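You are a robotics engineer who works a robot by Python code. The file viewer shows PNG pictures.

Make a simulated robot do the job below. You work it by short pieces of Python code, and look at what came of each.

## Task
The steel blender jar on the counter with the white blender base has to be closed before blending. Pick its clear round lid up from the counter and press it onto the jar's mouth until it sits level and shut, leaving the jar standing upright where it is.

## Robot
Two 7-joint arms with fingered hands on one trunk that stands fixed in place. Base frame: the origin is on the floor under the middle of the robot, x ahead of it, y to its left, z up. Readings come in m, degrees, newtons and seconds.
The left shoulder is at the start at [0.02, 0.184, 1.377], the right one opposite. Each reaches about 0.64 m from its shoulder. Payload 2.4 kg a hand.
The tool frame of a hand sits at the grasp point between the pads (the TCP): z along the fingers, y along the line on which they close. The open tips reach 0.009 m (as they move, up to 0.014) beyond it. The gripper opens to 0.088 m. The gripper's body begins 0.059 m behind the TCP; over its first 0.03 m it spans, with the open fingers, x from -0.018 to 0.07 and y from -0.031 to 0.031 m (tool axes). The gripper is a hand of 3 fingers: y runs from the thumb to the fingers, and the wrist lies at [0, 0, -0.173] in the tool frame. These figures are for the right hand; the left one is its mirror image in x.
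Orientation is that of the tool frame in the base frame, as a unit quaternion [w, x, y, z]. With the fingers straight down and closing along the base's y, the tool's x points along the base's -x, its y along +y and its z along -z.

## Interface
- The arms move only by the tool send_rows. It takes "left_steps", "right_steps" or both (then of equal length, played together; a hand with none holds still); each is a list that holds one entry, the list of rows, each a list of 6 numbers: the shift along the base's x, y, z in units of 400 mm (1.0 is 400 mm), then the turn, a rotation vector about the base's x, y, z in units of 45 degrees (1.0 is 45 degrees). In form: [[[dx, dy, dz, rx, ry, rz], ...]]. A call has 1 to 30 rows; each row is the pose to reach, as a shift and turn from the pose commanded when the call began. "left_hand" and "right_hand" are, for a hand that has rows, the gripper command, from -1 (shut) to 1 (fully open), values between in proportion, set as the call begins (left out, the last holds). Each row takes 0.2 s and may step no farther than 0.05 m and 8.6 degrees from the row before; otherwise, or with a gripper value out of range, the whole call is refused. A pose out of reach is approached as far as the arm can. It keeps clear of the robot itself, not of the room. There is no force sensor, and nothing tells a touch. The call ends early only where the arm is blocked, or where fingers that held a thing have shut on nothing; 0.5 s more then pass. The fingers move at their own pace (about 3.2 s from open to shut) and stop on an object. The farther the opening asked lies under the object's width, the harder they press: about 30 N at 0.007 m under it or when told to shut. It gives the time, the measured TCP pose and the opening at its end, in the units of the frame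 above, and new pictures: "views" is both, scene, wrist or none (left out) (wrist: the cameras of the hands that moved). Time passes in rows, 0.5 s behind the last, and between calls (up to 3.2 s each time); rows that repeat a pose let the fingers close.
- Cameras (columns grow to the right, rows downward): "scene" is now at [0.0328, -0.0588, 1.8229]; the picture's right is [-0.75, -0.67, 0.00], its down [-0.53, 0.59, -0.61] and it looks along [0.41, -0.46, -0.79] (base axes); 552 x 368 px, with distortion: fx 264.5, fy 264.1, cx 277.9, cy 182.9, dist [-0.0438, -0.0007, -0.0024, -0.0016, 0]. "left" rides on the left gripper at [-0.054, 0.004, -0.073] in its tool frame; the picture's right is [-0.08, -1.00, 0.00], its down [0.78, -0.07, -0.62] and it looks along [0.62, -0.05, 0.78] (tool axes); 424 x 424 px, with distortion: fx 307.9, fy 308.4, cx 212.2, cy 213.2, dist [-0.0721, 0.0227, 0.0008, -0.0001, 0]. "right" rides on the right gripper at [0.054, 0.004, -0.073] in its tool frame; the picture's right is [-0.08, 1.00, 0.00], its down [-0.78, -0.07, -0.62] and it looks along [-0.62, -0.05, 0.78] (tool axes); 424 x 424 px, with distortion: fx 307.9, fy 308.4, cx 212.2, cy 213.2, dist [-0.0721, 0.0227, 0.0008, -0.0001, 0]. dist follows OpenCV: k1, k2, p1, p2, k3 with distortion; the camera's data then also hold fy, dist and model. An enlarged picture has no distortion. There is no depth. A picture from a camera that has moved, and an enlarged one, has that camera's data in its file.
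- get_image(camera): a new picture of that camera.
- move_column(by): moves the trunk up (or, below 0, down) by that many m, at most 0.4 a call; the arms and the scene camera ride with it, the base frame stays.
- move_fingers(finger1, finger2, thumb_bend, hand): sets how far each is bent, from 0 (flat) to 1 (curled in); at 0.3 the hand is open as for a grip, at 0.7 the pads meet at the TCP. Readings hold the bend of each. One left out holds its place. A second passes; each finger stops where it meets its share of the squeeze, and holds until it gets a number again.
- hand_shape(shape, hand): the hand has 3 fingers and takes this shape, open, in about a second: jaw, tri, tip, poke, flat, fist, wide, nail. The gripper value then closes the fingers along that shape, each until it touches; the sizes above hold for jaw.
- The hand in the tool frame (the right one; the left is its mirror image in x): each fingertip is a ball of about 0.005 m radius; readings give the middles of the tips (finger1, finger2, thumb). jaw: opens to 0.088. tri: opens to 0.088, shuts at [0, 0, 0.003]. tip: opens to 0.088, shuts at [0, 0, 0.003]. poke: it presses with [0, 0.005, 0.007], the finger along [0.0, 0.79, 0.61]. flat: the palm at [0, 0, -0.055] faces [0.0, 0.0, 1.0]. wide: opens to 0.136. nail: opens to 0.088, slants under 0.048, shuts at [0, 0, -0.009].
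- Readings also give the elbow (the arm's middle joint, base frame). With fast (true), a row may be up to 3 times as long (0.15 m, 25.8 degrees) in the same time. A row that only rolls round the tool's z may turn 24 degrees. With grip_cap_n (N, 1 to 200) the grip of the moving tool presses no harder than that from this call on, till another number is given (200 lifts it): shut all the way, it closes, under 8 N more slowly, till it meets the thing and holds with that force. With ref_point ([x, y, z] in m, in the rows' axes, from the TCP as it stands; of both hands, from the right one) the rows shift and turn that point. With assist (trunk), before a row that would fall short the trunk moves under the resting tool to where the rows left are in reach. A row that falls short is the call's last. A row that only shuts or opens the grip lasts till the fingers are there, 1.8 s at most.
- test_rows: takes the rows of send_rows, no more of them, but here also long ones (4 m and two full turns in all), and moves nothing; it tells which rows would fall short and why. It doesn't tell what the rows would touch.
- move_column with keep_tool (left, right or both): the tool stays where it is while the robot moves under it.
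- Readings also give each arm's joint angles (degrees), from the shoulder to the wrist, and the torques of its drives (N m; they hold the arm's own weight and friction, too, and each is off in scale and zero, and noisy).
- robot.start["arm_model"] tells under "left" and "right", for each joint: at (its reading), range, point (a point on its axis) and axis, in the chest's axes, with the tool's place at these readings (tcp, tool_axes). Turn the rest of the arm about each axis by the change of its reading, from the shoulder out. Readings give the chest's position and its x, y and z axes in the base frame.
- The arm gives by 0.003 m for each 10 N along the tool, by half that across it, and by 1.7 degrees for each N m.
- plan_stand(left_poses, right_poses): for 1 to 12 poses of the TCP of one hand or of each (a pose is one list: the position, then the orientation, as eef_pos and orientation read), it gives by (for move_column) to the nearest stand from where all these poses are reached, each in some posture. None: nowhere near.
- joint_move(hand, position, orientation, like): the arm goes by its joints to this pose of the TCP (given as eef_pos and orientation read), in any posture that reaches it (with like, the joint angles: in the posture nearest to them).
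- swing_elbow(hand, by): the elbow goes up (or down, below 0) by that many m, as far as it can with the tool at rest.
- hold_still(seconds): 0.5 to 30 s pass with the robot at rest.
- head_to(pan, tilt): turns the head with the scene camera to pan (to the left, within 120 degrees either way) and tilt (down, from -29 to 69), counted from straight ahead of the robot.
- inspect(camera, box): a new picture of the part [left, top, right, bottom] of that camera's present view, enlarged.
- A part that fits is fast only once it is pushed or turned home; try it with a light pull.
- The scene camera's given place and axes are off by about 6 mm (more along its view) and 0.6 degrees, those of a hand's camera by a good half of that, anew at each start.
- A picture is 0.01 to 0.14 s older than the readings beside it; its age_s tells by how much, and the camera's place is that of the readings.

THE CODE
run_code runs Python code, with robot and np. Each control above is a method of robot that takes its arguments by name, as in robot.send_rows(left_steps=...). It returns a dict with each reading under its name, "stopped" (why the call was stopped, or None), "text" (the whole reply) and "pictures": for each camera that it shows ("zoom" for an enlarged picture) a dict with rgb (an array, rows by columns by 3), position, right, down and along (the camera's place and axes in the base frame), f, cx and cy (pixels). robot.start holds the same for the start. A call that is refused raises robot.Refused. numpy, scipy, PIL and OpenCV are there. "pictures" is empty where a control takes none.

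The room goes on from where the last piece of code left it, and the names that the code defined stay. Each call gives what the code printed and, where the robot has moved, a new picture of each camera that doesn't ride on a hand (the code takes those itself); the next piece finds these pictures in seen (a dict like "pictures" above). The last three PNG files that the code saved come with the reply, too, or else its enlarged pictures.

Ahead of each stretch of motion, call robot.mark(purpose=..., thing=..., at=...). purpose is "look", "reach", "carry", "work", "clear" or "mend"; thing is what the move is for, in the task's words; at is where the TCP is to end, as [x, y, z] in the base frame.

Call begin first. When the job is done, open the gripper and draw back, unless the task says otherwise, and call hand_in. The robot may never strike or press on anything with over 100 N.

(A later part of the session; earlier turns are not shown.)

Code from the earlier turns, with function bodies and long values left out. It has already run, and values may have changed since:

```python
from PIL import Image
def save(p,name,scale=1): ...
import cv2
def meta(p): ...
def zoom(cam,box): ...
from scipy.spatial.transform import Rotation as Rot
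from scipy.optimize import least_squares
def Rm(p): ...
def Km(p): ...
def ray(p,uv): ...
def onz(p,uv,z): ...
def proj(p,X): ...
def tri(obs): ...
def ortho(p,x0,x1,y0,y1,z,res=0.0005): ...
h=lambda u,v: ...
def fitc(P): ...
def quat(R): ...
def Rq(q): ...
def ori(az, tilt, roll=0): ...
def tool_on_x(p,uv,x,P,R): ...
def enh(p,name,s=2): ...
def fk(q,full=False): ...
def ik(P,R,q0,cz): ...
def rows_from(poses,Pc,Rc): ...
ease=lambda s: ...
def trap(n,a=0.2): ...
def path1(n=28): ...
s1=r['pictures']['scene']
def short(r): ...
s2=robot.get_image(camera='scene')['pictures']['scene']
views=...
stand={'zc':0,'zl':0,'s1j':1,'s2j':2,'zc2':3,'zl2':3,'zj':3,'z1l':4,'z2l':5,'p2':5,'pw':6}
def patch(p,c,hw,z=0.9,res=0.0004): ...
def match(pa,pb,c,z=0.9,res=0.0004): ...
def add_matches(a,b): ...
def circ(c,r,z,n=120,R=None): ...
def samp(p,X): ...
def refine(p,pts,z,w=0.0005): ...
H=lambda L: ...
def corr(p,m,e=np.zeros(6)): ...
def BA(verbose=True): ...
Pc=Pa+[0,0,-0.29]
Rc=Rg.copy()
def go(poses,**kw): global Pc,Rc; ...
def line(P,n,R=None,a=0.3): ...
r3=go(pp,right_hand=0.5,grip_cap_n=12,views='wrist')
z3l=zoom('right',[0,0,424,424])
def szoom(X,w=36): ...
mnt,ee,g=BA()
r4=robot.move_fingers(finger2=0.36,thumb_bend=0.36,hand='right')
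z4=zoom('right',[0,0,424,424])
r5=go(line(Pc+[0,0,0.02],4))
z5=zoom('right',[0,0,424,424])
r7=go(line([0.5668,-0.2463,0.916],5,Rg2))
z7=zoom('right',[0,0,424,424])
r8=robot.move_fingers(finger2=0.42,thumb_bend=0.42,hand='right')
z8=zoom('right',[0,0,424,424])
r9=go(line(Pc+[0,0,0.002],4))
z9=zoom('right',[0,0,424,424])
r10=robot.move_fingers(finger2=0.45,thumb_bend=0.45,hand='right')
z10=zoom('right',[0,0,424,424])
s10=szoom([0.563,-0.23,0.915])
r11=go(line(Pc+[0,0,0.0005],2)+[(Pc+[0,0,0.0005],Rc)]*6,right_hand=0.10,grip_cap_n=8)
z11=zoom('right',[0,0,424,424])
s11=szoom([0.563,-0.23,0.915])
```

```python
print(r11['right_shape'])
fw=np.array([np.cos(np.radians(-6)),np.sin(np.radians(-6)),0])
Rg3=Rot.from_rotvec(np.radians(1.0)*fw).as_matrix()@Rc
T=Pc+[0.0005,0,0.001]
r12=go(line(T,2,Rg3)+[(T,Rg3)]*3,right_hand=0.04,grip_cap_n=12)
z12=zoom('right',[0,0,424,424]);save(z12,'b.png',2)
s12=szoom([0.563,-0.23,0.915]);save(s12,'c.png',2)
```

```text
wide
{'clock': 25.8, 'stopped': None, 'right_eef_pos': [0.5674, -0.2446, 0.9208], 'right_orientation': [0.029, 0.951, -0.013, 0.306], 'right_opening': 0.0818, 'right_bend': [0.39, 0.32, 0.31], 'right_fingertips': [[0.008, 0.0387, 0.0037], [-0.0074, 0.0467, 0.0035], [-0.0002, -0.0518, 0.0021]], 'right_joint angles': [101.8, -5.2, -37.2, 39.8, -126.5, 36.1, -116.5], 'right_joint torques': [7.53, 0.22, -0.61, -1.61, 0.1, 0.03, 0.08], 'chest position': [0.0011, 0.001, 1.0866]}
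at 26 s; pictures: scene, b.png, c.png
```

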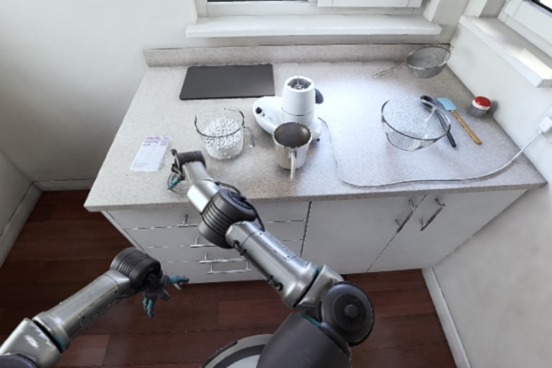

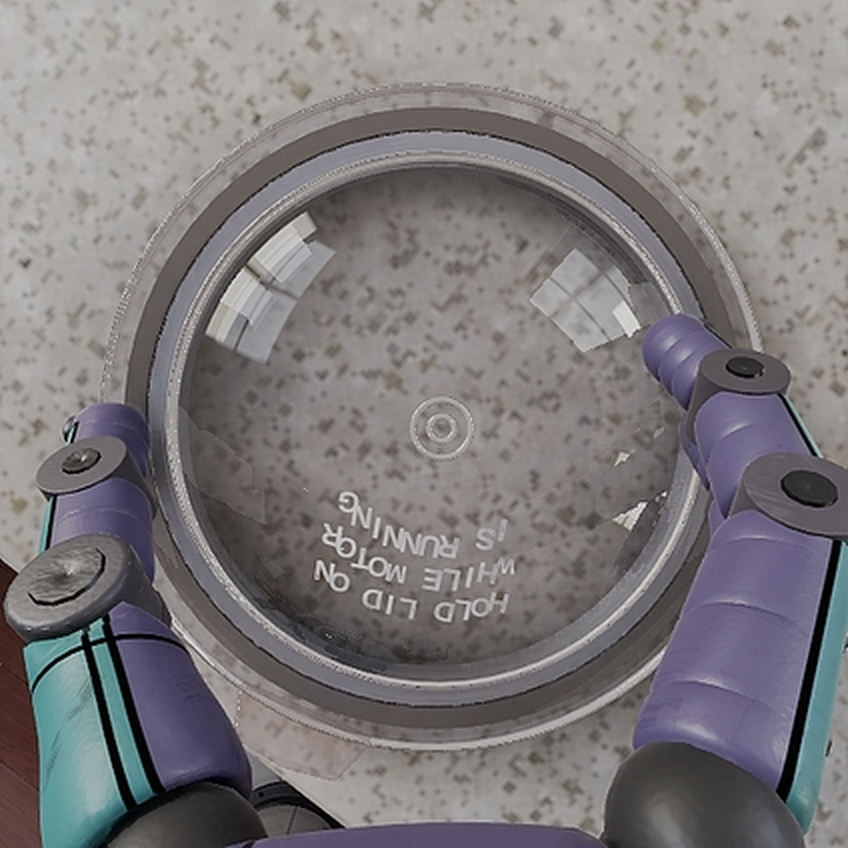

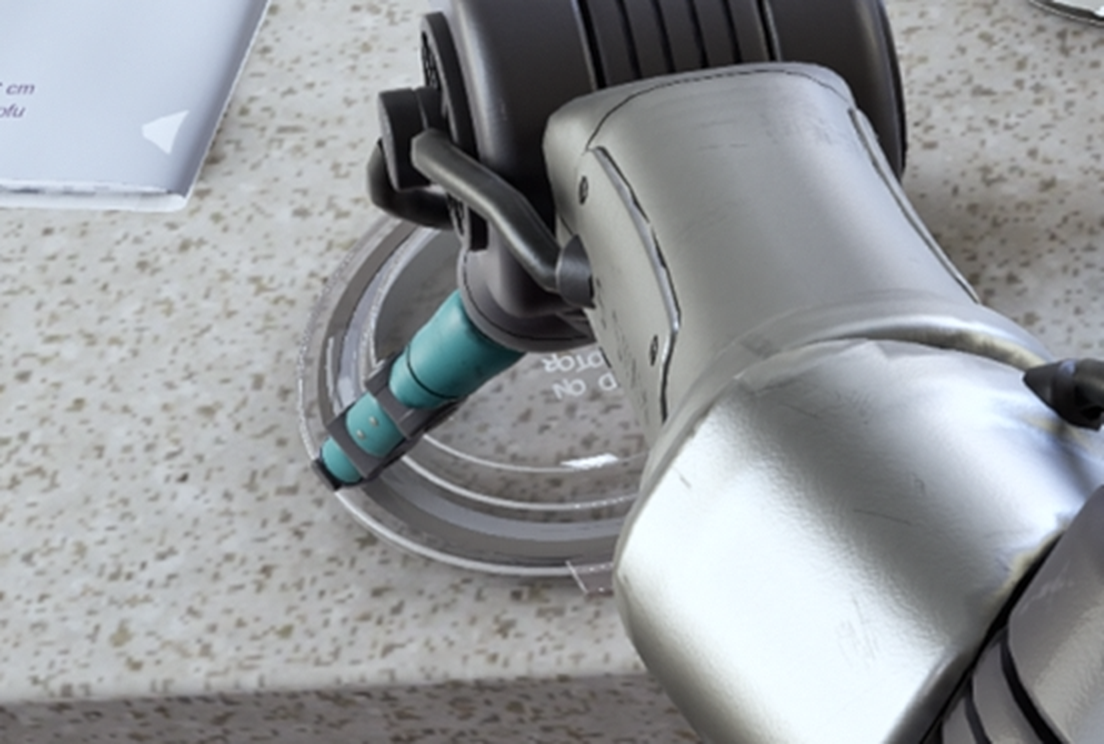

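```python
from scipy.ndimage import gaussian_filter1d, map_coordinates
def gray(p): return cv2.cvtColor(p['rgb'],cv2.COLOR_RGB2GRAY).astype(float)
def ringpts(p,C,R,r,z,kind,w=0.0012,n=90):
    G=gray(p);out=[];ds=np.linspace(-w,w,41)
    for t in np.linspace(0,2*np.pi,n,endpoint=False):
        X=C+np.c_[(r+ds)*np.cos(t),(r+ds)*np.sin(t),np.full(41,z)]@R.T
        uv=proj(p,X)
        if uv.min()<1 or uv[:,0].max()>G.shape[1]-2 or uv[:,1].max()>G.shape[0]-2: continue
        c=p['rgb'][uv[:,1].astype(int),uv[:,0].astype(int)].astype(float)
        if np.abs(c[:,2]-c[:,1]).max()>22 or (c[:,1]-c[:,0]).max()>20: continue
        v=map_coordinates(G,[uv[:,1],uv[:,0]],order=3,prefilter=False)
        s={'dark':np.gradient(np.gradient(gaussian_filter1d(v,2))),'bright':-np.gradient(np.gradient(gaussian_filter1d(v,3))),'up':np.gradient(gaussian_filter1d(v,1.5)),'down':-np.gradient(gaussian_filter1d(v,1.5))}[kind]
        i=np.argmax(s[3:-3])+3;out.append(uv[i])
    return np.array(out)
def rfit(P):
    k=np.ones(len(P),bool)
    for it in range(6):
        A=np.c_[2*P[k,0],2*P[k,1],np.ones(k.sum())];s=np.linalg.lstsq(A,(P[k,:2]**2).sum(1),rcond=None)[0];r=np.sqrt(s[2]+s[0]**2+s[1]**2)
        d=np.abs(np.linalg.norm(P[:,:2]-s[:2],axis=1)-r);k=d<max(2.5*np.median(d),5e-5)
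    return s[:2],r,k.sum()
V={k:corr(p,mnt[c],ee[stand[k]]) for k,(p,c) in views.items()}
C0=np.array([g[1],g[2],0.0])
for name,r_,z_,kind in (('line',0.0503,0.909,'down'),('gask',0.0545,0.909,'up'),('outer',0.0585,0.9106,'bright'),('top',0.0422,0.9188,'bright'),('apex',0.0046,0.930,'bright')):
    L=[]
    for v in ('z1l','z2l','z3l'):
        uv=ringpts(V[v],C0,np.eye(3),r_,z_,kind);c,rr,k=rfit(onz(V[v],uv,z_));L.append((V[v]['position'][2],rr))
        print(name,v,c.round(5),round(rr,5),k)
    A=np.array([[1,rr/(cz-z_)] for cz,rr in L]);b=np.array([rr*cz/(cz-z_) for cz,rr in L]);print('  ->r,z',np.linalg.lstsq(A,b,rcond=None)[0].round(4))
za=zoom('right',[10,170,120,280]);save(za,'a.png',2)
zb=zoom('right',[305,140,415,250]);save(zb,'b.png',2)
```

```text
line z1l [ 0.56287 -0.24851] 0.05092 77
line z2l [ 0.56304 -0.24845] 0.05116 81
line z3l [ 0.56294 -0.24856] 0.05131 80
  ->r,z [0.0508 0.91  ]
gask z1l [ 0.56316 -0.24821] 0.05488 72
gask z2l [ 0.56339 -0.24832] 0.05516 71
gask z3l [ 0.56294 -0.24858] 0.05552 71
  ->r,z [0.0547 0.9106]
outer z1l [ 0.56325 -0.24838] 0.05828 77
outer z2l [ 0.56354 -0.2482 ] 0.05848 82
outer z3l [ 0.56347 -0.24802] 0.05855 75
  ->r,z [0.0582 0.9112]
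top z1l [ 0.56299 -0.24849] 0.04223 82
top z2l [ 0.56316 -0.24844] 0.04249 75
top z3l [ 0.56296 -0.24845] 0.04267 67
  ->r,z [0.0421 0.9201]
apex z1l [ 0.56304 -0.24842] 0.00414 84
apex z2l [ 0.56322 -0.2483 ] 0.00415 76
apex z3l [ 0.56314 -0.24833] 0.00417 73
  ->r,z [0.0041 0.9306]
at 26 s; pictures: a.png, b.png
```

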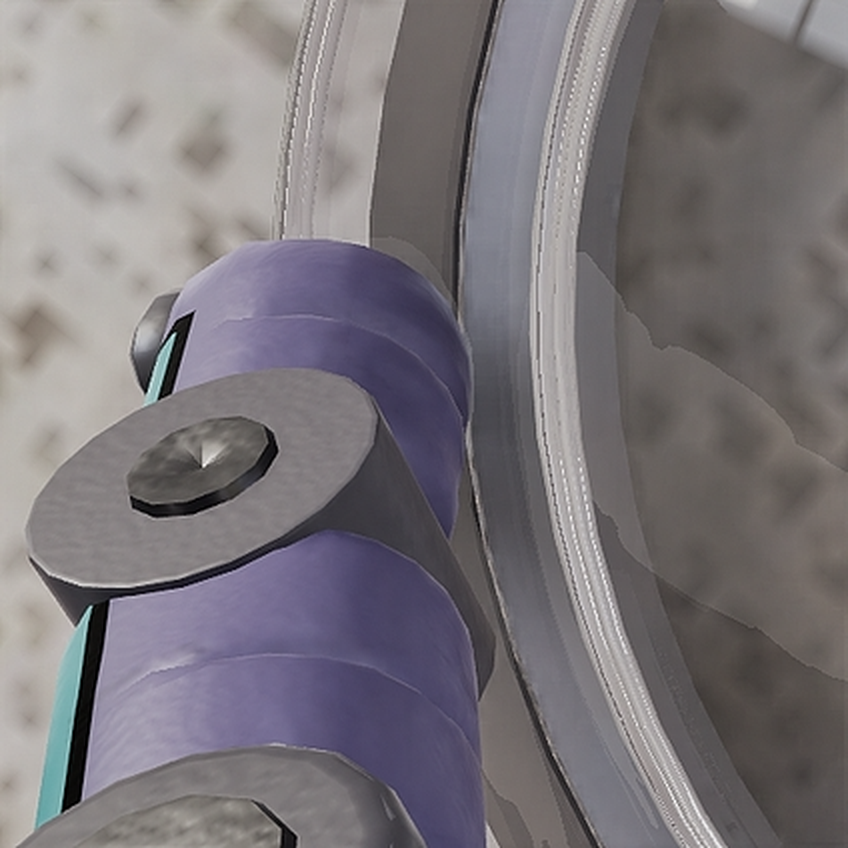

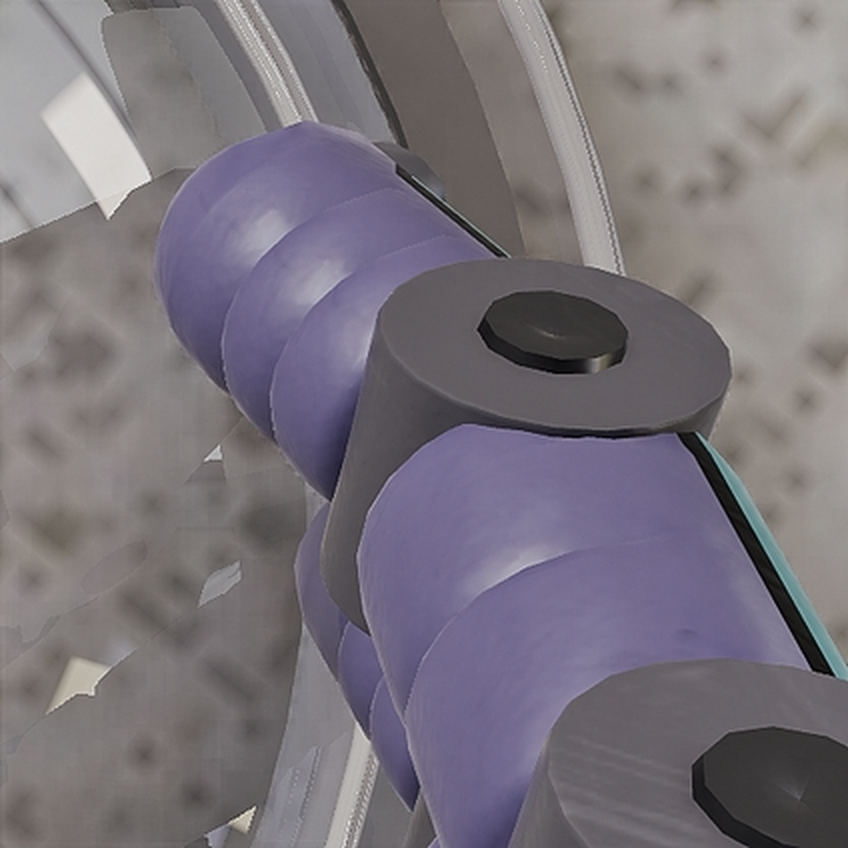

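```python
ZT=0.9025
LR=[(0.0508,0.910-ZT,'down'),(0.0547,0.9106-ZT,'up'),(0.0582,0.9112-ZT,'bright'),(0.0421,0.9201-ZT,'bright'),(0.0041,0.9306-ZT,'bright')]
ZA=0.9306-ZT
def lidpose(p,apex_uv,z0,R=None,show=None):
    p=corr(p,mnt['r']);R=np.eye(3) if R is None else R
    C=onz(p,apex_uv,z0+ZA)[0]-R@[0,0,ZA]
    for w in (0.0018,0.0014,0.001,0.0008):
        O=[ringpts(p,C,R,r_,z_,k,min(w,0.001) if r_<0.01 else w) for r_,z_,k in LR]
        def f(x):
            Rn=Rot.from_rotvec([x[3],x[4],0]).as_matrix();o=Rn.T@(p['position']-x[:3]);res=[]
            for (r_,z_,k),uv,wt in zip(LR,O,(1,1,.4,.4,.7)):
                d=ray(p,uv)@Rn;X=o+d*((z_-o[2])/d[:,2])[:,None];res.append(wt*(np.hypot(X[:,0],X[:,1])-r_)/0.0001)
            return np.concatenate(res)
        s=least_squares(f,np.r_[C,Rot.from_matrix(R).as_rotvec()[:2]],loss='cauchy',x_scale=[1e-3]*3+[.02]*2)
        C=s.x[:3];R=Rot.from_rotvec([s.x[3],s.x[4],0]).as_matrix()
    if show:
        im=cv2.resize(p['rgb'],None,fx=2,fy=2,interpolation=cv2.INTER_CUBIC)
        for r_,z_,k in LR:
            for u in proj(p,C+circ((0,0),r_,z_,36)@R.T): cv2.circle(im,(int(u[0]*2+1),int(u[1]*2+1)),1,(255,0,0),-1)
        Image.fromarray(im).save(show)
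    return C,R,np.median(np.abs(s.fun))
def report(p,r,uv,z0=ZT,R=None,show=None):
    C,R,e=lidpose(p,h(*uv),z0,R,show)
    tips=np.array(r['right_eef_pos'])+np.array(r['right_fingertips'])@Rq(r['right_orientation']).T
    L=(tips-C)@R
    print('C',C.round(4),'n',np.degrees(R[:2,2]).round(1),'e',round(e,2),'| f1,f2,th (r,z) mm',[(round(float(np.hypot(*l[:2]))*1e3,1),round(float(l[2])*1e3,1)) for l in L])
    return C,R
for nm,p,r,uv in (('3',z3l,r3,(419,418)),('4',z4,r4,(411,419)),('5',z5,r5,(405,410)),('7',z7,r7,(419,441)),('8',z8,r8,(422,441)),('9',z9,r9,(427,436)),('10',z10,r10,(427,436)),('11',z11,r11,(435,428)),('12',z12,r12,(442,427))):
    print(nm,end=' ');report(p,r,uv,show='a.png')
```

```text
3 C [ 0.563  -0.2486  0.9032] n [0.3 0.1] e 0.5 | f1,f2,th (r,z) mm [(56.5, 25.0), (55.4, 16.0), (57.4, 17.1)]
4 C [ 0.5631 -0.2474  0.9032] n [0.3 0.1] e 0.5 | f1,f2,th (r,z) mm [(57.6, 25.3), (45.0, 13.1), (48.4, 15.6)]
5 C [ 0.5647 -0.2463  0.9038] n [0.2 0. ] e 0.5 | f1,f2,th (r,z) mm [(59.1, 44.2), (45.0, 31.0), (40.4, 33.6)]
7 C [ 0.5647 -0.2447  0.9039] n [0.3 0.2] e 0.48 | f1,f2,th (r,z) mm [(58.9, 20.8), (56.9, 10.5), (56.6, 11.4)]
8 C [ 0.5647 -0.2446  0.9039] n [0.3 0.2] e 0.48 | f1,f2,th (r,z) mm [(58.6, 20.8), (55.1, 10.9), (54.9, 11.5)]
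9 C [ 0.5641 -0.248   0.903 ] n [0.3 0.1] e 0.46 | f1,f2,th (r,z) mm [(55.5, 23.3), (52.2, 13.4), (57.2, 14.0)]
10 C [ 0.564  -0.2475  0.9032] n [ 0.2 -0. ] e 0.47 | f1,f2,th (r,z) mm [(56.0, 23.7), (50.4, 13.1), (64.7, 16.2)]
11 C [ 0.5647 -0.2478  0.9029] n [0.3 0. ] e 0.49 | f1,f2,th (r,z) mm [(39.9, 21.0), (44.9, 12.3), (54.9, 13.0)]
12 C [ 0.5651 -0.2485  0.9041] n [ 0.4 -0.8] e 0.48 | f1,f2,th (r,z) mm [(35.9, 20.8), (42.8, 12.3), (55.9, 11.7)]
at 26 s; pictures: a.png
```

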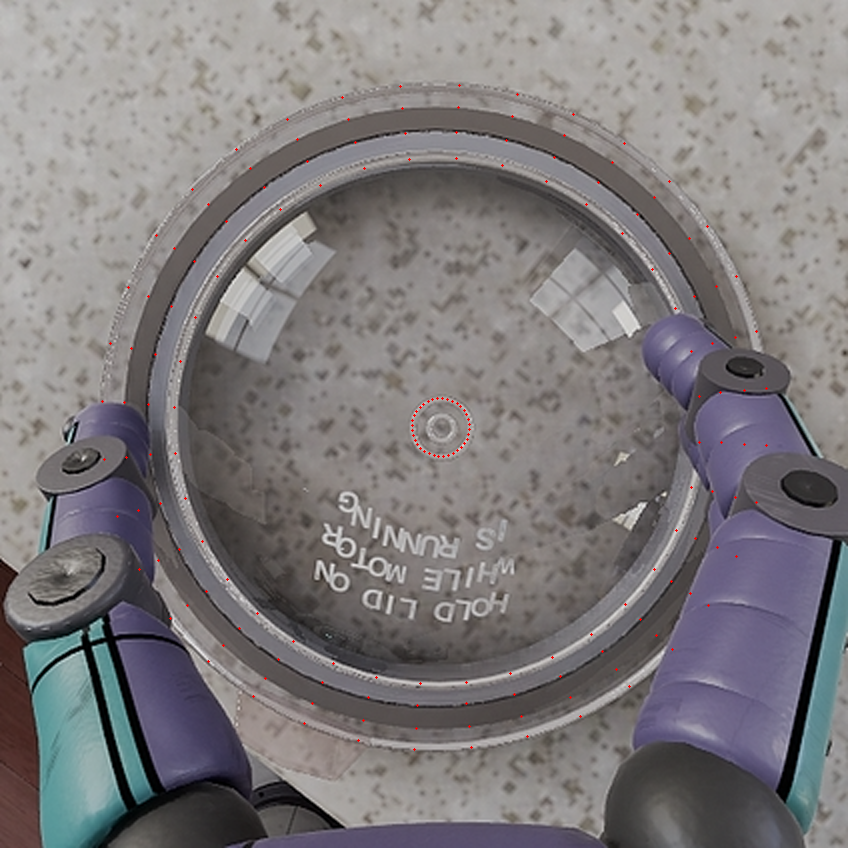

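```python
robot.mark(purpose='carry',thing='clear round lid',at=[0.38,-0.511,1.04])
r13=go(line(Pc+[0,0,0.008],4))
z13=zoom('right',[0,0,424,424]);save(z13,'b.png',2)
s13=szoom([0.563,-0.23,0.915]);save(s13,'c.png',2)
```

```text
{'clock': 27.1, 'stopped': None, 'right_eef_pos': [0.5695, -0.2456, 0.9286], 'right_orientation': [0.026, 0.951, -0.013, 0.308], 'right_opening': 0.0717, 'right_bend': [0.45, 0.39, 0.34], 'right_fingertips': [[0.0085, 0.0314, 0.0043], [-0.0083, 0.0406, 0.0036], [0.0, -0.0443, 0.0049]], 'right_joint angles': [102.5, -5.0, -37.6, 39.2, -126.7, 37.3, -116.0], 'right_joint torques': [7.69, -0.26, -0.61, -1.63, 0.02, 0.08, 0.04], 'chest position': [0.0012, 0.0008, 1.0867]}
at 27 s; pictures: scene, b.png, c.png
```

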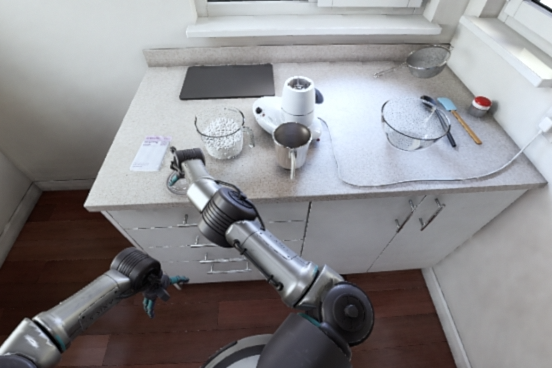

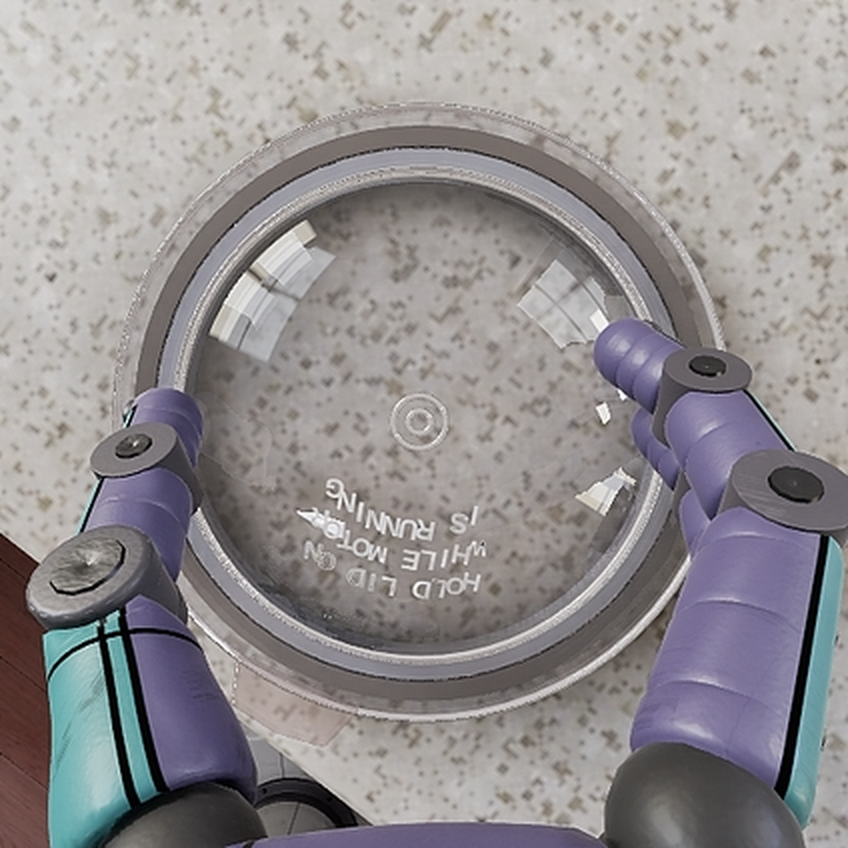

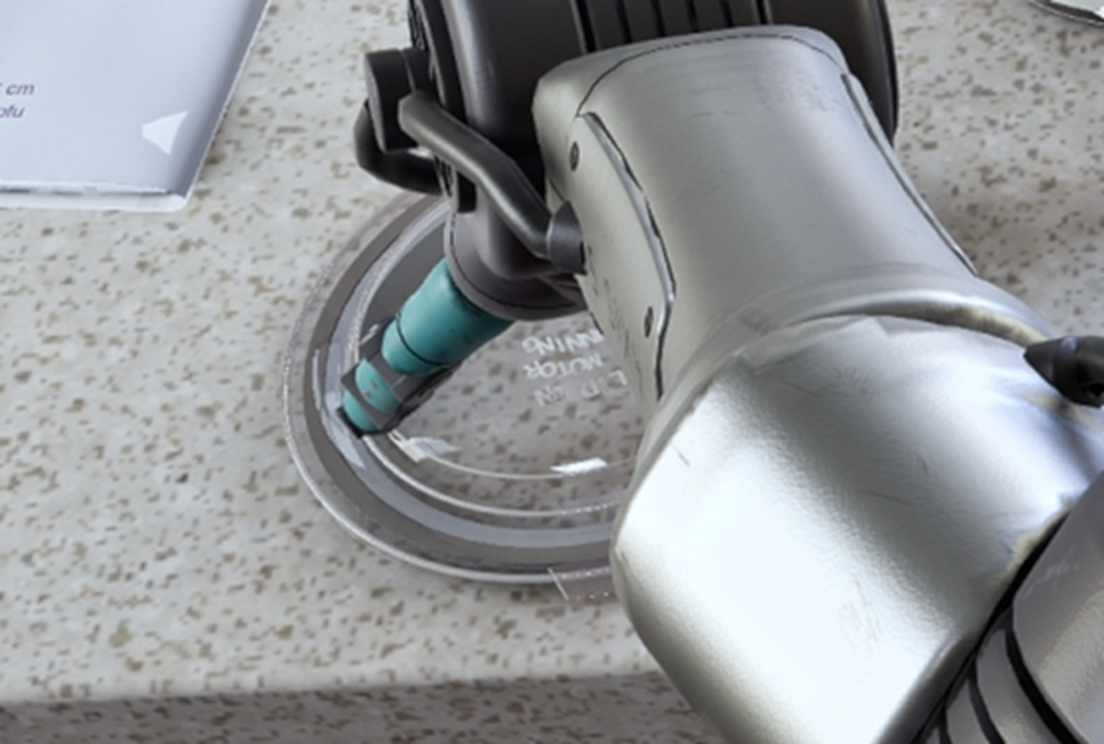

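```python
C13,_=report(z13,r13,(420,422))
Tt=np.array([0,-0.069,-0.011]);Ft=np.array([-0.008,0.062,-0.004])
def level(R,Tt,Ft,dz=0.0005):
    for i in range(3):
        d=R@(Tt-Ft);R=Rot.from_rotvec(-fw*(d[2]-dz)/np.linalg.norm(d)).as_matrix()@R
    return R
Rg4=level(ori(-6,36,180-6.0),Tt,Ft)
d=Rg4@(Tt-Ft);d/=np.linalg.norm(d);print(d,Rg4[:,2])
mid=np.array([C13[0],C13[1],0.9085])+fw*0.001+d*0.0025
T=mid-Rg4@((Tt+Ft)/2);print(T,Pc)
Tc=T-np.array([0.0012,0.0005,0.0005])
pp=line([Tc[0],Tc[1],Pc[2]],8,Rg4)
pp=[(P+[0,0,0.002*np.sin(np.pi*(i+1)/8)],R) for i,(P,R) in enumerate(pp)]
pp+=[(np.array([Tc[0],Tc[1],Pc[2]+(Tc[2]+0.006-Pc[2])*s]),Rg4) for s in trap(6,0.4)]
t=robot.test_rows(right_steps=rows_from(pp+[(Tc,Rg4)],Pc,Rc))['text'];print(t);assert 'every row is in reach' in t
robot.mark(purpose='mend',thing='clear round lid',at=Tc.tolist())
r14=go(pp,right_hand=0.88,grip_cap_n=20)
z14=zoom('right',[0,0,424,424]);p14=robot.get_image(camera='right')['pictures']['right'];save(p14,'b.png',2)
s14=szoom([0.563,-0.23,0.915]);save(s14,'c.png',2)
```

```text
C [ 0.5664 -0.2452  0.9025] n [0.2 0.2] e 0.5 | f1,f2,th (r,z) mm [(34.0, 28.8), (41.2, 19.8), (44.2, 20.4)]
[0.03804071 0.99926895 0.00380429] [ 0.58341035 -0.0724289  -0.80894154]
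[ 0.57509053 -0.24674085  0.90503734] [ 0.5673 -0.2463  0.9275]
every row is in reach
right fingertips at the last pose, as now bent (base frame): [[0.583, -0.278, 0.909], [0.57, -0.287, 0.9], [0.578, -0.203, 0.898]]
{'clock': 30.2, 'stopped': None, 'right_eef_pos': [0.5735, -0.2459, 0.9101], 'right_orientation': [0.039, 0.951, -0.001, 0.308], 'right_opening': 0.1331, 'right_bend': [0.0, 0.0, 0.0], 'right_fingertips': [[0.0081, 0.0693, -0.0087], [-0.0079, 0.0685, -0.0104], [-0.0002, -0.0694, -0.0114]], 'right_joint angles': [96.5, -3.1, -40.4, 30.2, -128.3, 38.5, -112.1], 'right_joint torques': [8.78, 0.63, -0.94, -2.17, 0.0, -0.16, 0.05], 'chest position': [0.0014, 0.0009, 1.0866]}
at 30 s; pictures: scene, b.png, c.png
```

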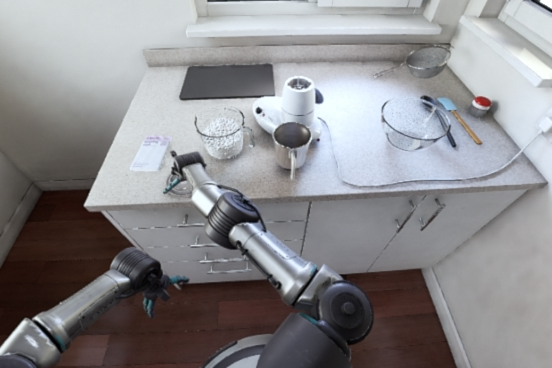

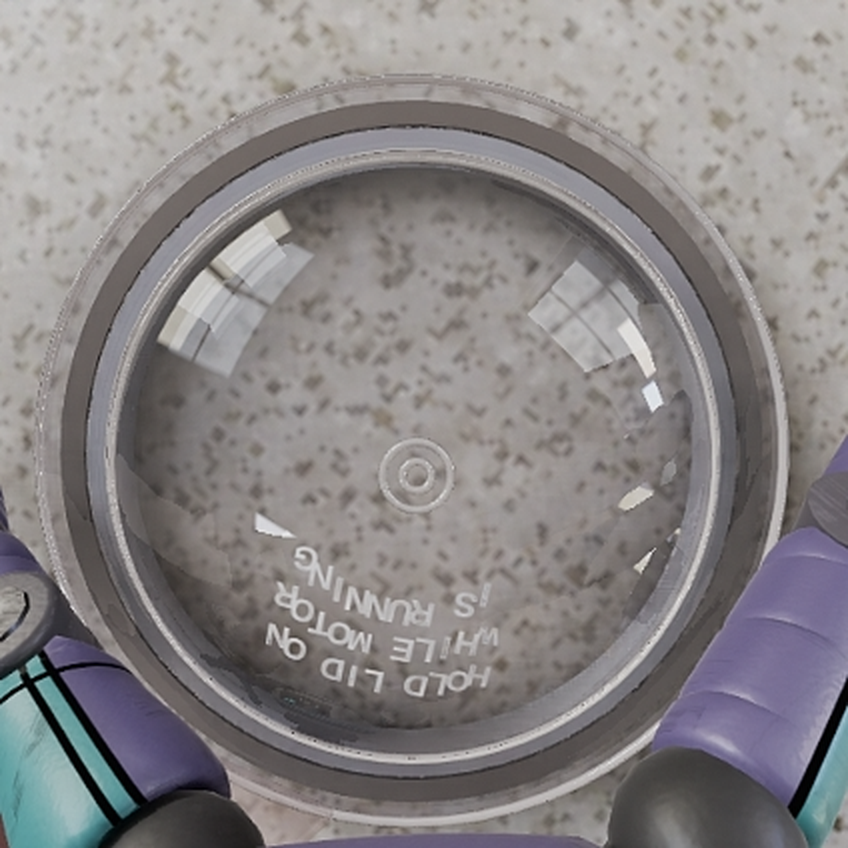

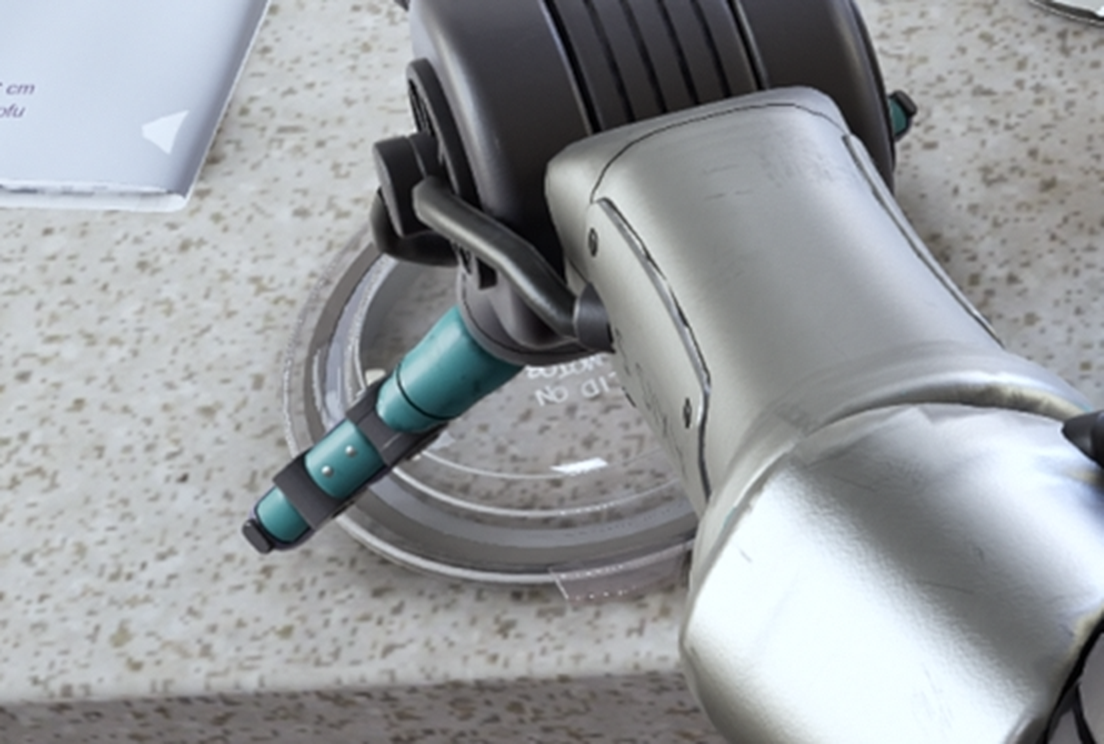

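```python
r15=go(line(Tc+[0,0,0.0005],3))
r16=robot.move_fingers(finger2=0.25,hand='right');short(r16)
z16=robot.get_image(camera='right')['pictures']['right'];save(z16,'b.png',2)
s16=szoom([0.563,-0.23,0.915]);save(s16,'c.png',2)
```

```text
{'clock': 31.1, 'stopped': None, 'right_eef_pos': [0.5749, -0.2476, 0.906], 'right_orientation': [0.038, 0.951, -0.001, 0.308], 'right_opening': 0.1331, 'right_bend': [0.0, 0.0, 0.0], 'right_fingertips': [[0.0081, 0.0693, -0.0087], [-0.0079, 0.0685, -0.0104], [-0.0002, -0.0694, -0.0114]], 'right_joint angles': [95.4, -2.8, -40.6, 29.0, -128.2, 38.2, -111.8], 'right_joint torques': [8.58, 0.62, -0.95, -2.11, -0.01, -0.14, 0.04], 'chest position': [0.0014, 0.0008, 1.0866]}
{'clock': 32.1, 'stopped': None, 'right_eef_pos': [0.5747, -0.248, 0.9061], 'right_orientation': [0.04, 0.951, 0.003, 0.307], 'right_opening': 0.1242, 'right_bend': [0.0, 0.15, 0.0], 'right_fingertips': [[0.0081, 0.0693, -0.0087], [-0.008, 0.0585, -0.0023], [0.0001, -0.0704, -0.0122]], 'right_joint angles': [95.9, -3.0, -40.2, 30.1, -128.1, 37.8, -113.0], 'right_joint torques': [7.07, -0.62, -0.21, -1.37, 0.14, 0.3, 0.1], 'chest position': [0.0011, 0.0008, 1.0867]}
at 32 s; pictures: scene, b.png, c.png
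```

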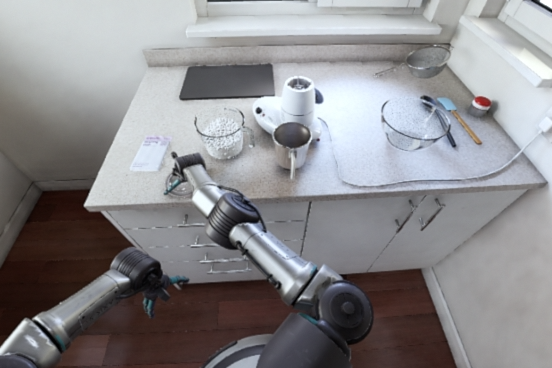

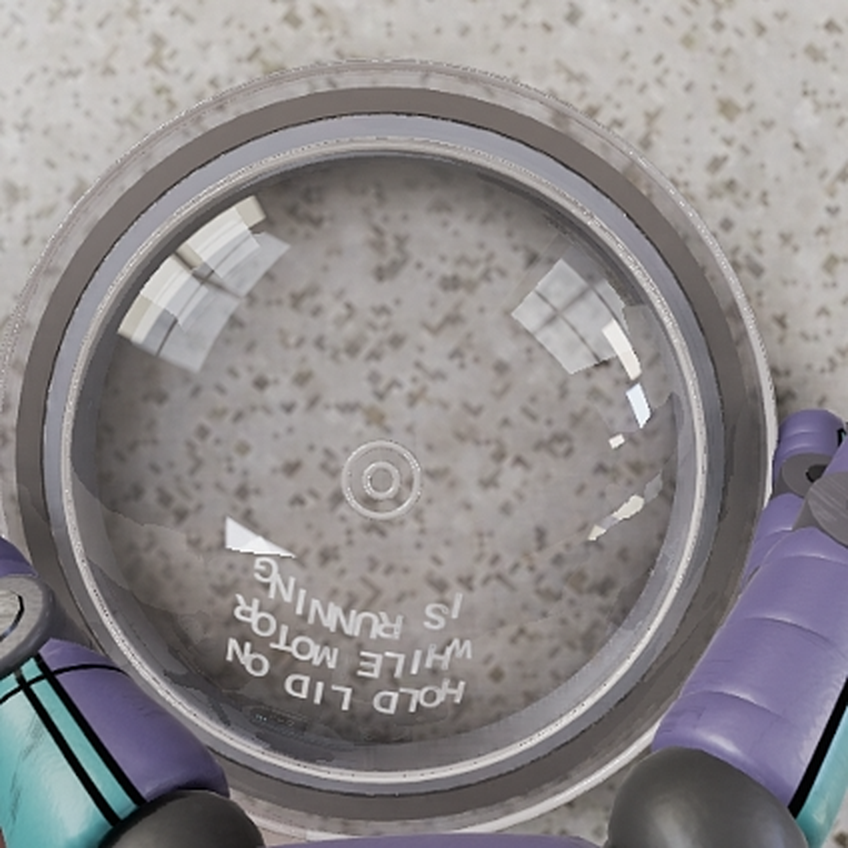

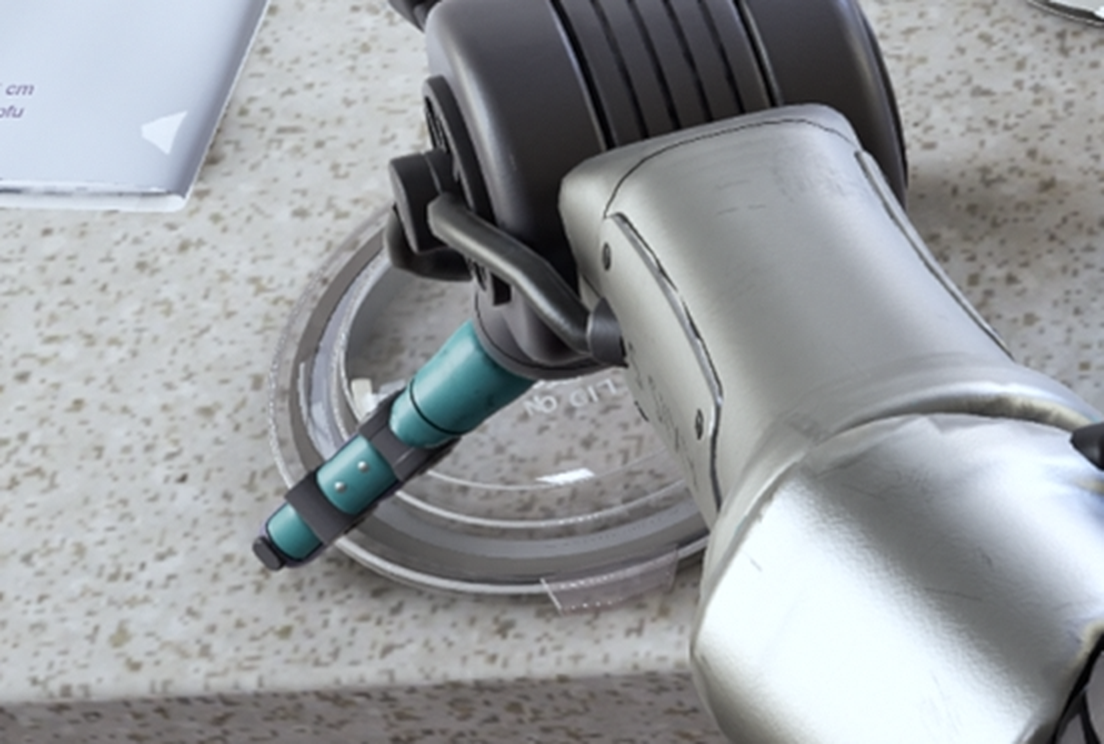

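```python
report(z16,r16,(381,479))
robot.mark(purpose='carry',thing='clear round lid',at=[0.38,-0.511,1.04])
r17=go([(Pc+[0,0,dz],Rc) for dz in (0.0004,0.0008,0.0013,0.002,0.003,0.0042,0.0056,0.007,0.008)])
z17=robot.get_image(camera='right')['pictures']['right'];save(z17,'b.png',2)
s17=szoom([0.563,-0.23,0.915]);save(s17,'c.png',2)
```

```text
C [ 0.5669 -0.2428  0.904 ] n [0.3 0.2] e 0.41 | f1,f2,th (r,z) mm [(73.9, 19.1), (63.6, 3.7), (65.9, 6.8)]
{'clock': 34.3, 'stopped': None, 'right_eef_pos': [0.575, -0.2468, 0.9147], 'right_orientation': [0.037, 0.951, 0.004, 0.308], 'right_opening': 0.1214, 'right_bend': [0.0, 0.32, 0.0], 'right_fingertips': [[0.0081, 0.0693, -0.0087], [-0.0082, 0.0473, 0.005], [0.0001, -0.0683, -0.0097]], 'right_joint angles': [96.7, -3.0, -40.4, 30.0, -128.1, 38.9, -112.7], 'right_joint torques': [8.7, -0.31, -0.95, -2.15, 0.01, -0.1, 0.06], 'chest position': [0.0013, 0.0008, 1.0866]}
at 34 s; pictures: scene, b.png, c.png
```

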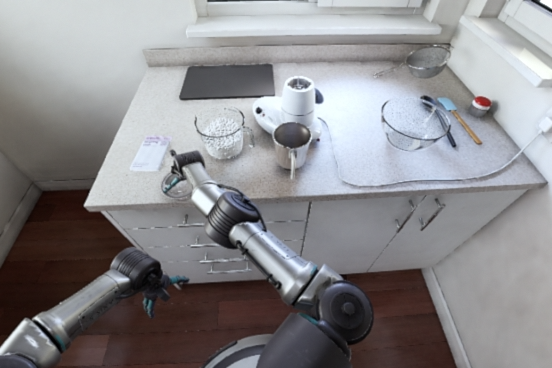

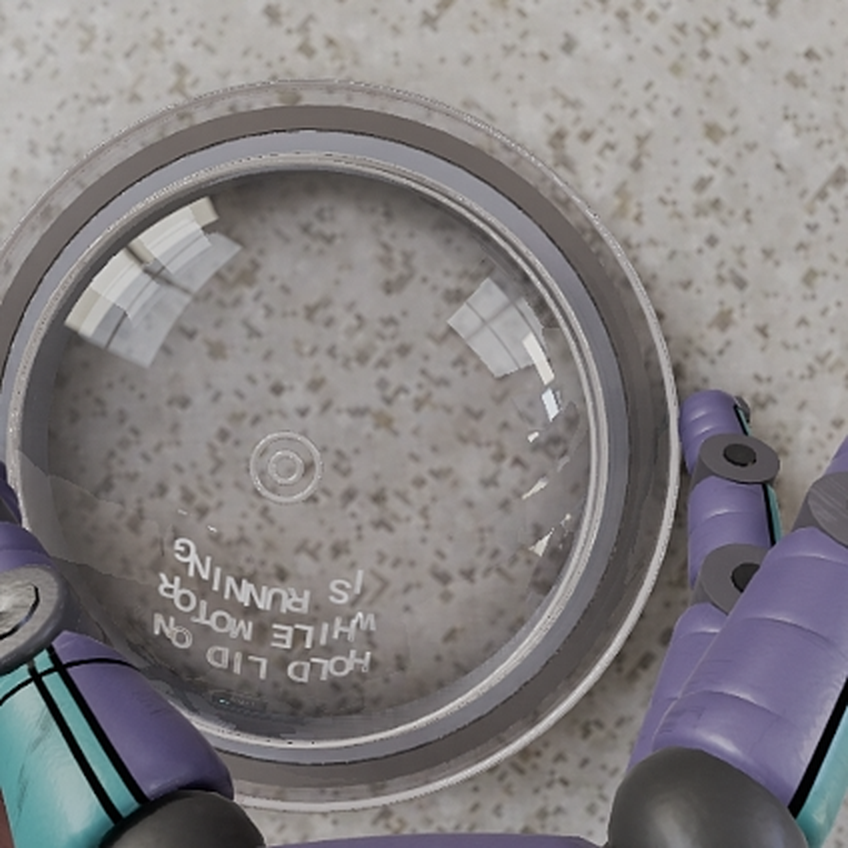

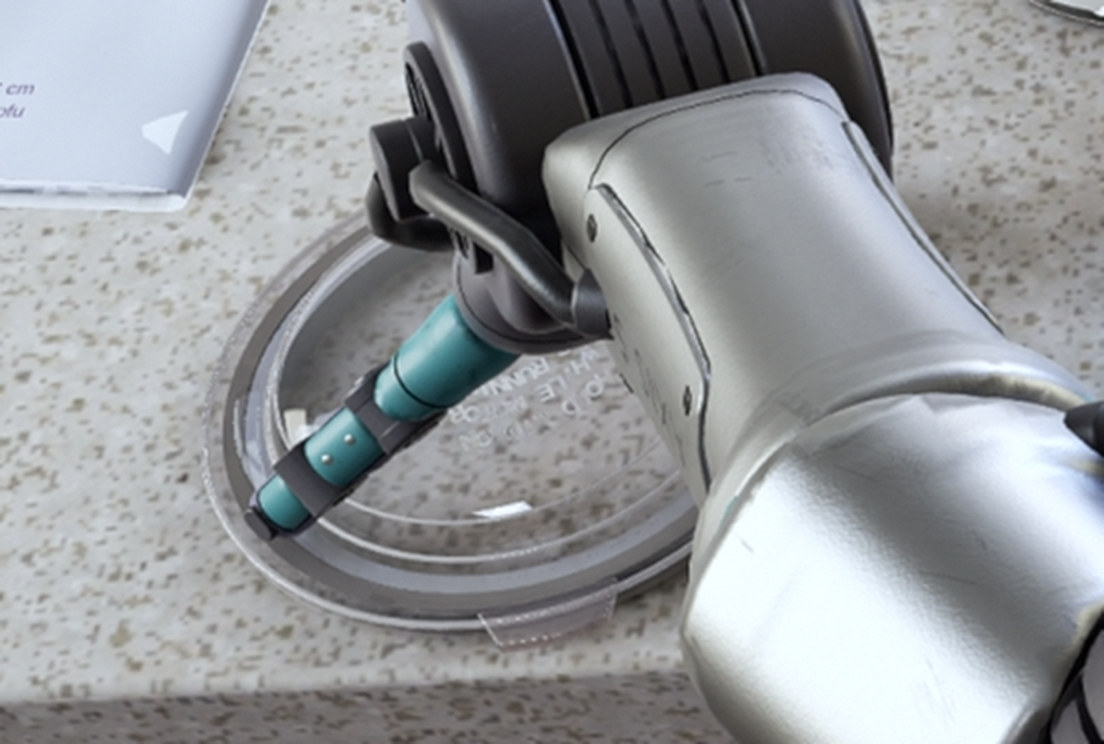

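```python
C17,_=report(z17,r17,(286,467))
E=np.vstack([onz(V['p2'],[h(0,313),h(610,800)],ZT),onz(V['pw'],[h(93,236),h(675,706)],ZT),onz(V['zc'],[h(0,552),h(1000,497)],ZT)])
nin=np.array([0.709,-0.705,0]);nin/=np.linalg.norm(nin)
print(E.round(4),(E@nin).round(4),'lid',C17@nin)
tb=onz(corr(s17,mnt['s'],ee[2]),[h(497,647),h(612,617)],0.911);print('tab',tb,np.degrees(np.arctan2(*(tb-C17)[:,1::-1].T)),np.linalg.norm((tb-C17)[:,:2],axis=1))
J=np.array([g[10],g[11],g[13]])
for nm,o in (('handle top',[(V['s1j'],h(479,462)),(V['s2j'],h(569,463)),(V['zj'],h(570,425))]),('handle end',[(V['s1j'],h(475,690)),(V['s2j'],h(564,705)),(V['zj'],h(675,62))])):
    X,e=tri(o);print(nm,(X-J).round(4),np.degrees(np.arctan2((X-J)[1],(X-J)[0])),np.round(e,4))
print('base top',tri([(corr(s1,mnt['s']),(295,152)),(corr(s2,mnt['s']),(299,83))]))
# finger segment angles
for nm,p,r,uvs,x in (('f1 at .0314',z13,r13,[(797,484),(706,364)],0.015),('th at .0443',z13,r13,[(88,566),(133,447)],0.0075)):
    print(nm,tool_on_x(p,H(uvs),x,np.array(r['right_eef_pos']),Rq(r['right_orientation'])).round(4),r['right_fingertips'])
```

```text
C [ 0.571  -0.2299  0.9034] n [ 0.3 -0. ] e 0.51 | f1,f2,th (r,z) mm [(85.3, 28.2), (64.7, 6.0), (51.9, 14.3)]
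[[ 0.5974 -0.1107  0.9025]
 [ 0.4182 -0.2896  0.9025]
 [ 0.7116  0.0038  0.9025]
 [ 0.289  -0.4172  0.9025]
 [ 0.4854 -0.221   0.9025]
 [ 0.2711 -0.4355  0.9025]] [0.5016 0.5008 0.5019 0.4991 0.5    0.4993] lid 0.5669819325278458
tab [[ 0.51747998 -0.18909886  0.911     ]
 [ 0.50715446 -0.20729854  0.911     ]] [142.68949011 160.51989805] [0.06728018 0.06771376]
handle top [-0.0395  0.0433 -0.0124] 132.42384305134624 [0.0003 0.0007 0.001 ]
handle end [-0.0621  0.0676 -0.0863] 132.55873504079221 [0.0009 0.0001 0.001 ]
base top (array([ 0.45955476, -0.63740599,  1.08983002]), [0.001612667741834617, 0.001612667741834586])
f1 at .0314 [[ 0.015   0.0319 -0.0379]
 [ 0.015   0.0314 -0.0188]] [[0.0085, 0.0314, 0.0043], [-0.0083, 0.0406, 0.0036], [0.0, -0.0443, 0.0049]]
th at .0443 [[ 0.0075 -0.0345 -0.0363]
 [ 0.0075 -0.0374 -0.0175]] [[0.0085, 0.0314, 0.0043], [-0.0083, 0.0406, 0.0036], [0.0, -0.0443, 0.0049]]
at 34 s; pictures: none, as the robot has not moved
```

```python
def dirv(az): return np.array([np.cos(np.radians(az)),np.sin(np.radians(az)),0])
Tt=np.array([0,-0.047,0.0025]);Ft=np.array([-0.008,0.046,0.0035])
Rd0=level(ori(-6,40,180-4.6),Tt,Ft,0.001)
D0=np.array([C17[0],C17[1],0.9178])+fw*0.004-Rd0@((Tt+Ft)/2)
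Rz=lambda a:Rot.from_euler('z',a,degrees=True).as_matrix()
L1=np.array([0.479,-0.276,C17[2]])
Rd1=Rz(-34)@Rd0;D1=L1+Rz(-34)@(D0-C17);print(D0,D1)
Rp=ori(-28,90,270);print(Rp.round(2))
Pp0=np.r_[(L1-0.09*dirv(-28))[:2],0.905];Pp1=np.r_[(L1-0.054*dirv(-28))[:2],0.905]
Rj=ori(-15,81,270);Pj=J-0.054*dirv(-15)+[0,0,0.018]
seq=[(D0,Rd0),(D1,Rd1),(D1+[-0.02,0.015,0.03],ori(-38,48,190)),(Pp0+[0,0,0.03],ori(-30,75,250)),(Pp0,Rp),(Pp1,Rp),(Pp1+[0,0,0.16],ori(-24,90,270)),(Pj+[0,0,0.03],ori(-15,88,270)),(Pj,Rj),(Pj,ori(-15,45,270)),(Pj+[-0.02,0,0.03],ori(-15,45,270)),(J+[0,0,0.06],ori(-42,25,180)),(J+[0,0,0.015],ori(-42,25,180))]
for n in range(1,len(seq)+1):
    print(n,robot.test_rows(right_steps=rows_from(seq[:n],Pc,Rc))['text'].split('right fingertips')[0].strip())
def simq(seq,q,P,R,cz=1.0866,verbose=True):
    for P2,R2 in seq:
        w=Rot.from_matrix(R2@R.T).as_rotvec();mx=0
        for s in np.linspace(0,1,11)[1:]:
            qn,e=ik(P+(P2-P)*s,Rot.from_rotvec(w*s).as_matrix()@R,q,cz);mx=max(mx,np.abs(qn-q).max());q=qn
        pts=fk(q,True)[2]+[0,0,cz];print(q.round(0),round(e,1),'maxstep',round(mx),'elbow',pts[3].round(3),'wrist',pts[5].round(3));P,R=P2,R2
simq(seq,np.array(r17['right_joint angles']),Pc,Rc)
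```

```text
[ 0.57610248 -0.23059025  0.92268696] [ 0.48283936 -0.27944677  0.92268696]
[[-0.47 -0.    0.88]
 [-0.88 -0.   -0.47]
 [ 0.   -1.   -0.  ]]
1 every row is in reach
2 every row is in reach
3 right hand would fall short: row 3 (row 3: joint 2, 5 at its end (1 is at the shoulder); short by 0.006 m and 2.0 degrees; another posture of the arm reaches the last pose; with assist the robot looks for a place from which the rows are in reach)
4 right hand would fall short: row 3 (row 3: joint 2, 5 at its end (1 is at the shoulder); short by 0.006 m and 2.0 degrees; another posture of the arm reaches the last pose; with assist the robot looks for a place from which the rows are in reach)
5 right hand would fall short: row 3 (row 3: joint 2, 5 at its end (1 is at the shoulder); short by 0.006 m and 2.0 degrees; another posture of the arm reaches the last pose; with assist the robot looks for a place from which the rows are in reach)
6 right hand would fall short: row 3 (row 3: joint 2, 5 at its end (1 is at the shoulder); short by 0.006 m and 2.0 degrees; another posture of the arm reaches the last pose; with assist the robot looks for a place from which the rows are in reach)
7 right hand would fall short: row 3 (row 3: joint 2, 5 at its end (1 is at the shoulder); short by 0.006 m and 2.0 degrees; another posture of the arm reaches the last pose; with assist the robot looks for a place from which the rows are in reach)
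8 right hand would fall short: row 3, 8 (row 3: joint 2, 5 at its end (1 is at the shoulder); short by 0.006 m and 2.0 degrees; another posture of the arm reaches the last pose; with assist the robot looks for a place from which the rows are in reach)
9 right hand would fall short: row 3, 8, 9 (row 3: joint 2, 5 at its end (1 is at the shoulder); short by 0.006 m and 2.0 degrees; another posture of the arm reaches the last pose; with assist the robot looks for a place from which the rows are in reach)
10 right hand would fall short: row 3, 8, 9, 10 (row 3: joint 2, 5 at its end (1 is at the shoulder); short by 0.006 m and 2.0 degrees; another posture of the arm reaches the last pose; with assist the robot looks for a place from which the rows are in reach)
11 right hand would fall short: row 3, 8, 9, 10, 11 (row 3: joint 2, 5 at its end (1 is at the shoulder); short by 0.006 m and 2.0 degrees; another posture of the arm reaches the last pose; with assist the robot looks for a place from which the rows are in reach)
12 right hand would fall short: row 3, 8, 9, 10, 11, 12 (row 3: joint 2, 5 at its end (1 is at the shoulder); short by 0.006 m and 2.0 degrees; another posture of the arm reaches the last pose; with assist the robot looks for a place from which the rows are in reach)
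13 right hand would fall short: row 3, 8, 9, 10, 11, 12, 13 (row 3: joint 2, 5 at its end (1 is at the shoulder); short by 0.006 m and 2.0 degrees; another posture of the arm reaches the last pose; with assist the robot looks for a place from which the rows are in reach)
[ 102.   -8.  -36.   42. -124.   30. -118.] 0.0 maxstep 2 elbow [ 0.258 -0.168  1.116] wrist [ 0.465 -0.219  1.055]
[ 115.  -23.  -38.   83. -128.   17.  -90.] 0.0 maxstep 8 elbow [ 0.233 -0.106  1.165] wrist [ 0.398 -0.208  1.055]
[ 131.  -16.  -17.   98.  -92.  -10. -124.] 0.0 maxstep 77 elbow [ 0.211 -0.124  1.22 ] wrist [ 0.361 -0.185  1.069]
[ 122.    9.   15.  125. -147.  -85.  -34.] 0.0 maxstep 22 elbow [ 0.234 -0.217  1.191] wrist [ 0.255 -0.15   0.98 ]
[ 103.   10.   15.  115. -158. -106.  -12.] 0.0 maxstep 3 elbow [ 0.256 -0.218  1.117] wrist [ 0.247 -0.152  0.905]
[ 104.   11.   13.  107. -160.  -98.  -13.] 0.0 maxstep 1 elbow [ 0.255 -0.225  1.119] wrist [ 0.278 -0.169  0.905]
[ 143.   16.   11.  126. -158.  -81.  -25.] 0.0 maxstep 4 elbow [ 0.18  -0.247  1.255] wrist [ 0.273 -0.18   1.065]
[  22.   29. -121.  112. -130.  -73.  152.] 0.0 maxstep 125 elbow [ 0.107 -0.318  0.907] wrist [ 0.159 -0.451  1.077]
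[  19.   28. -122.  111. -132.  -77.  153.] 0.0 maxstep 0 elbow [ 0.098 -0.317  0.903] wrist [ 0.161 -0.452  1.068]
[  30.   53. -144.   96. -136. -106.  171.] 0.0 maxstep 3 elbow [ 0.104 -0.384  0.984] wrist [ 0.208 -0.464  1.163]
[  34.   56. -143.   97. -134. -112.  172.] 0.0 maxstep 1 elbow [ 0.104 -0.392  1.001] wrist [ 0.188 -0.464  1.193]
[  49.   45. -147.   86. -164. -115.   87.] 102.4 maxstep 22 elbow [ 0.154 -0.363  0.998] wrist [ 0.235 -0.477  1.171]
[  45.   43. -147.   87. -164. -115.   89.] 81.2 maxstep 0 elbow [ 0.151 -0.358  0.985] wrist [ 0.244 -0.472  1.152]
at 34 s; pictures: scene
```

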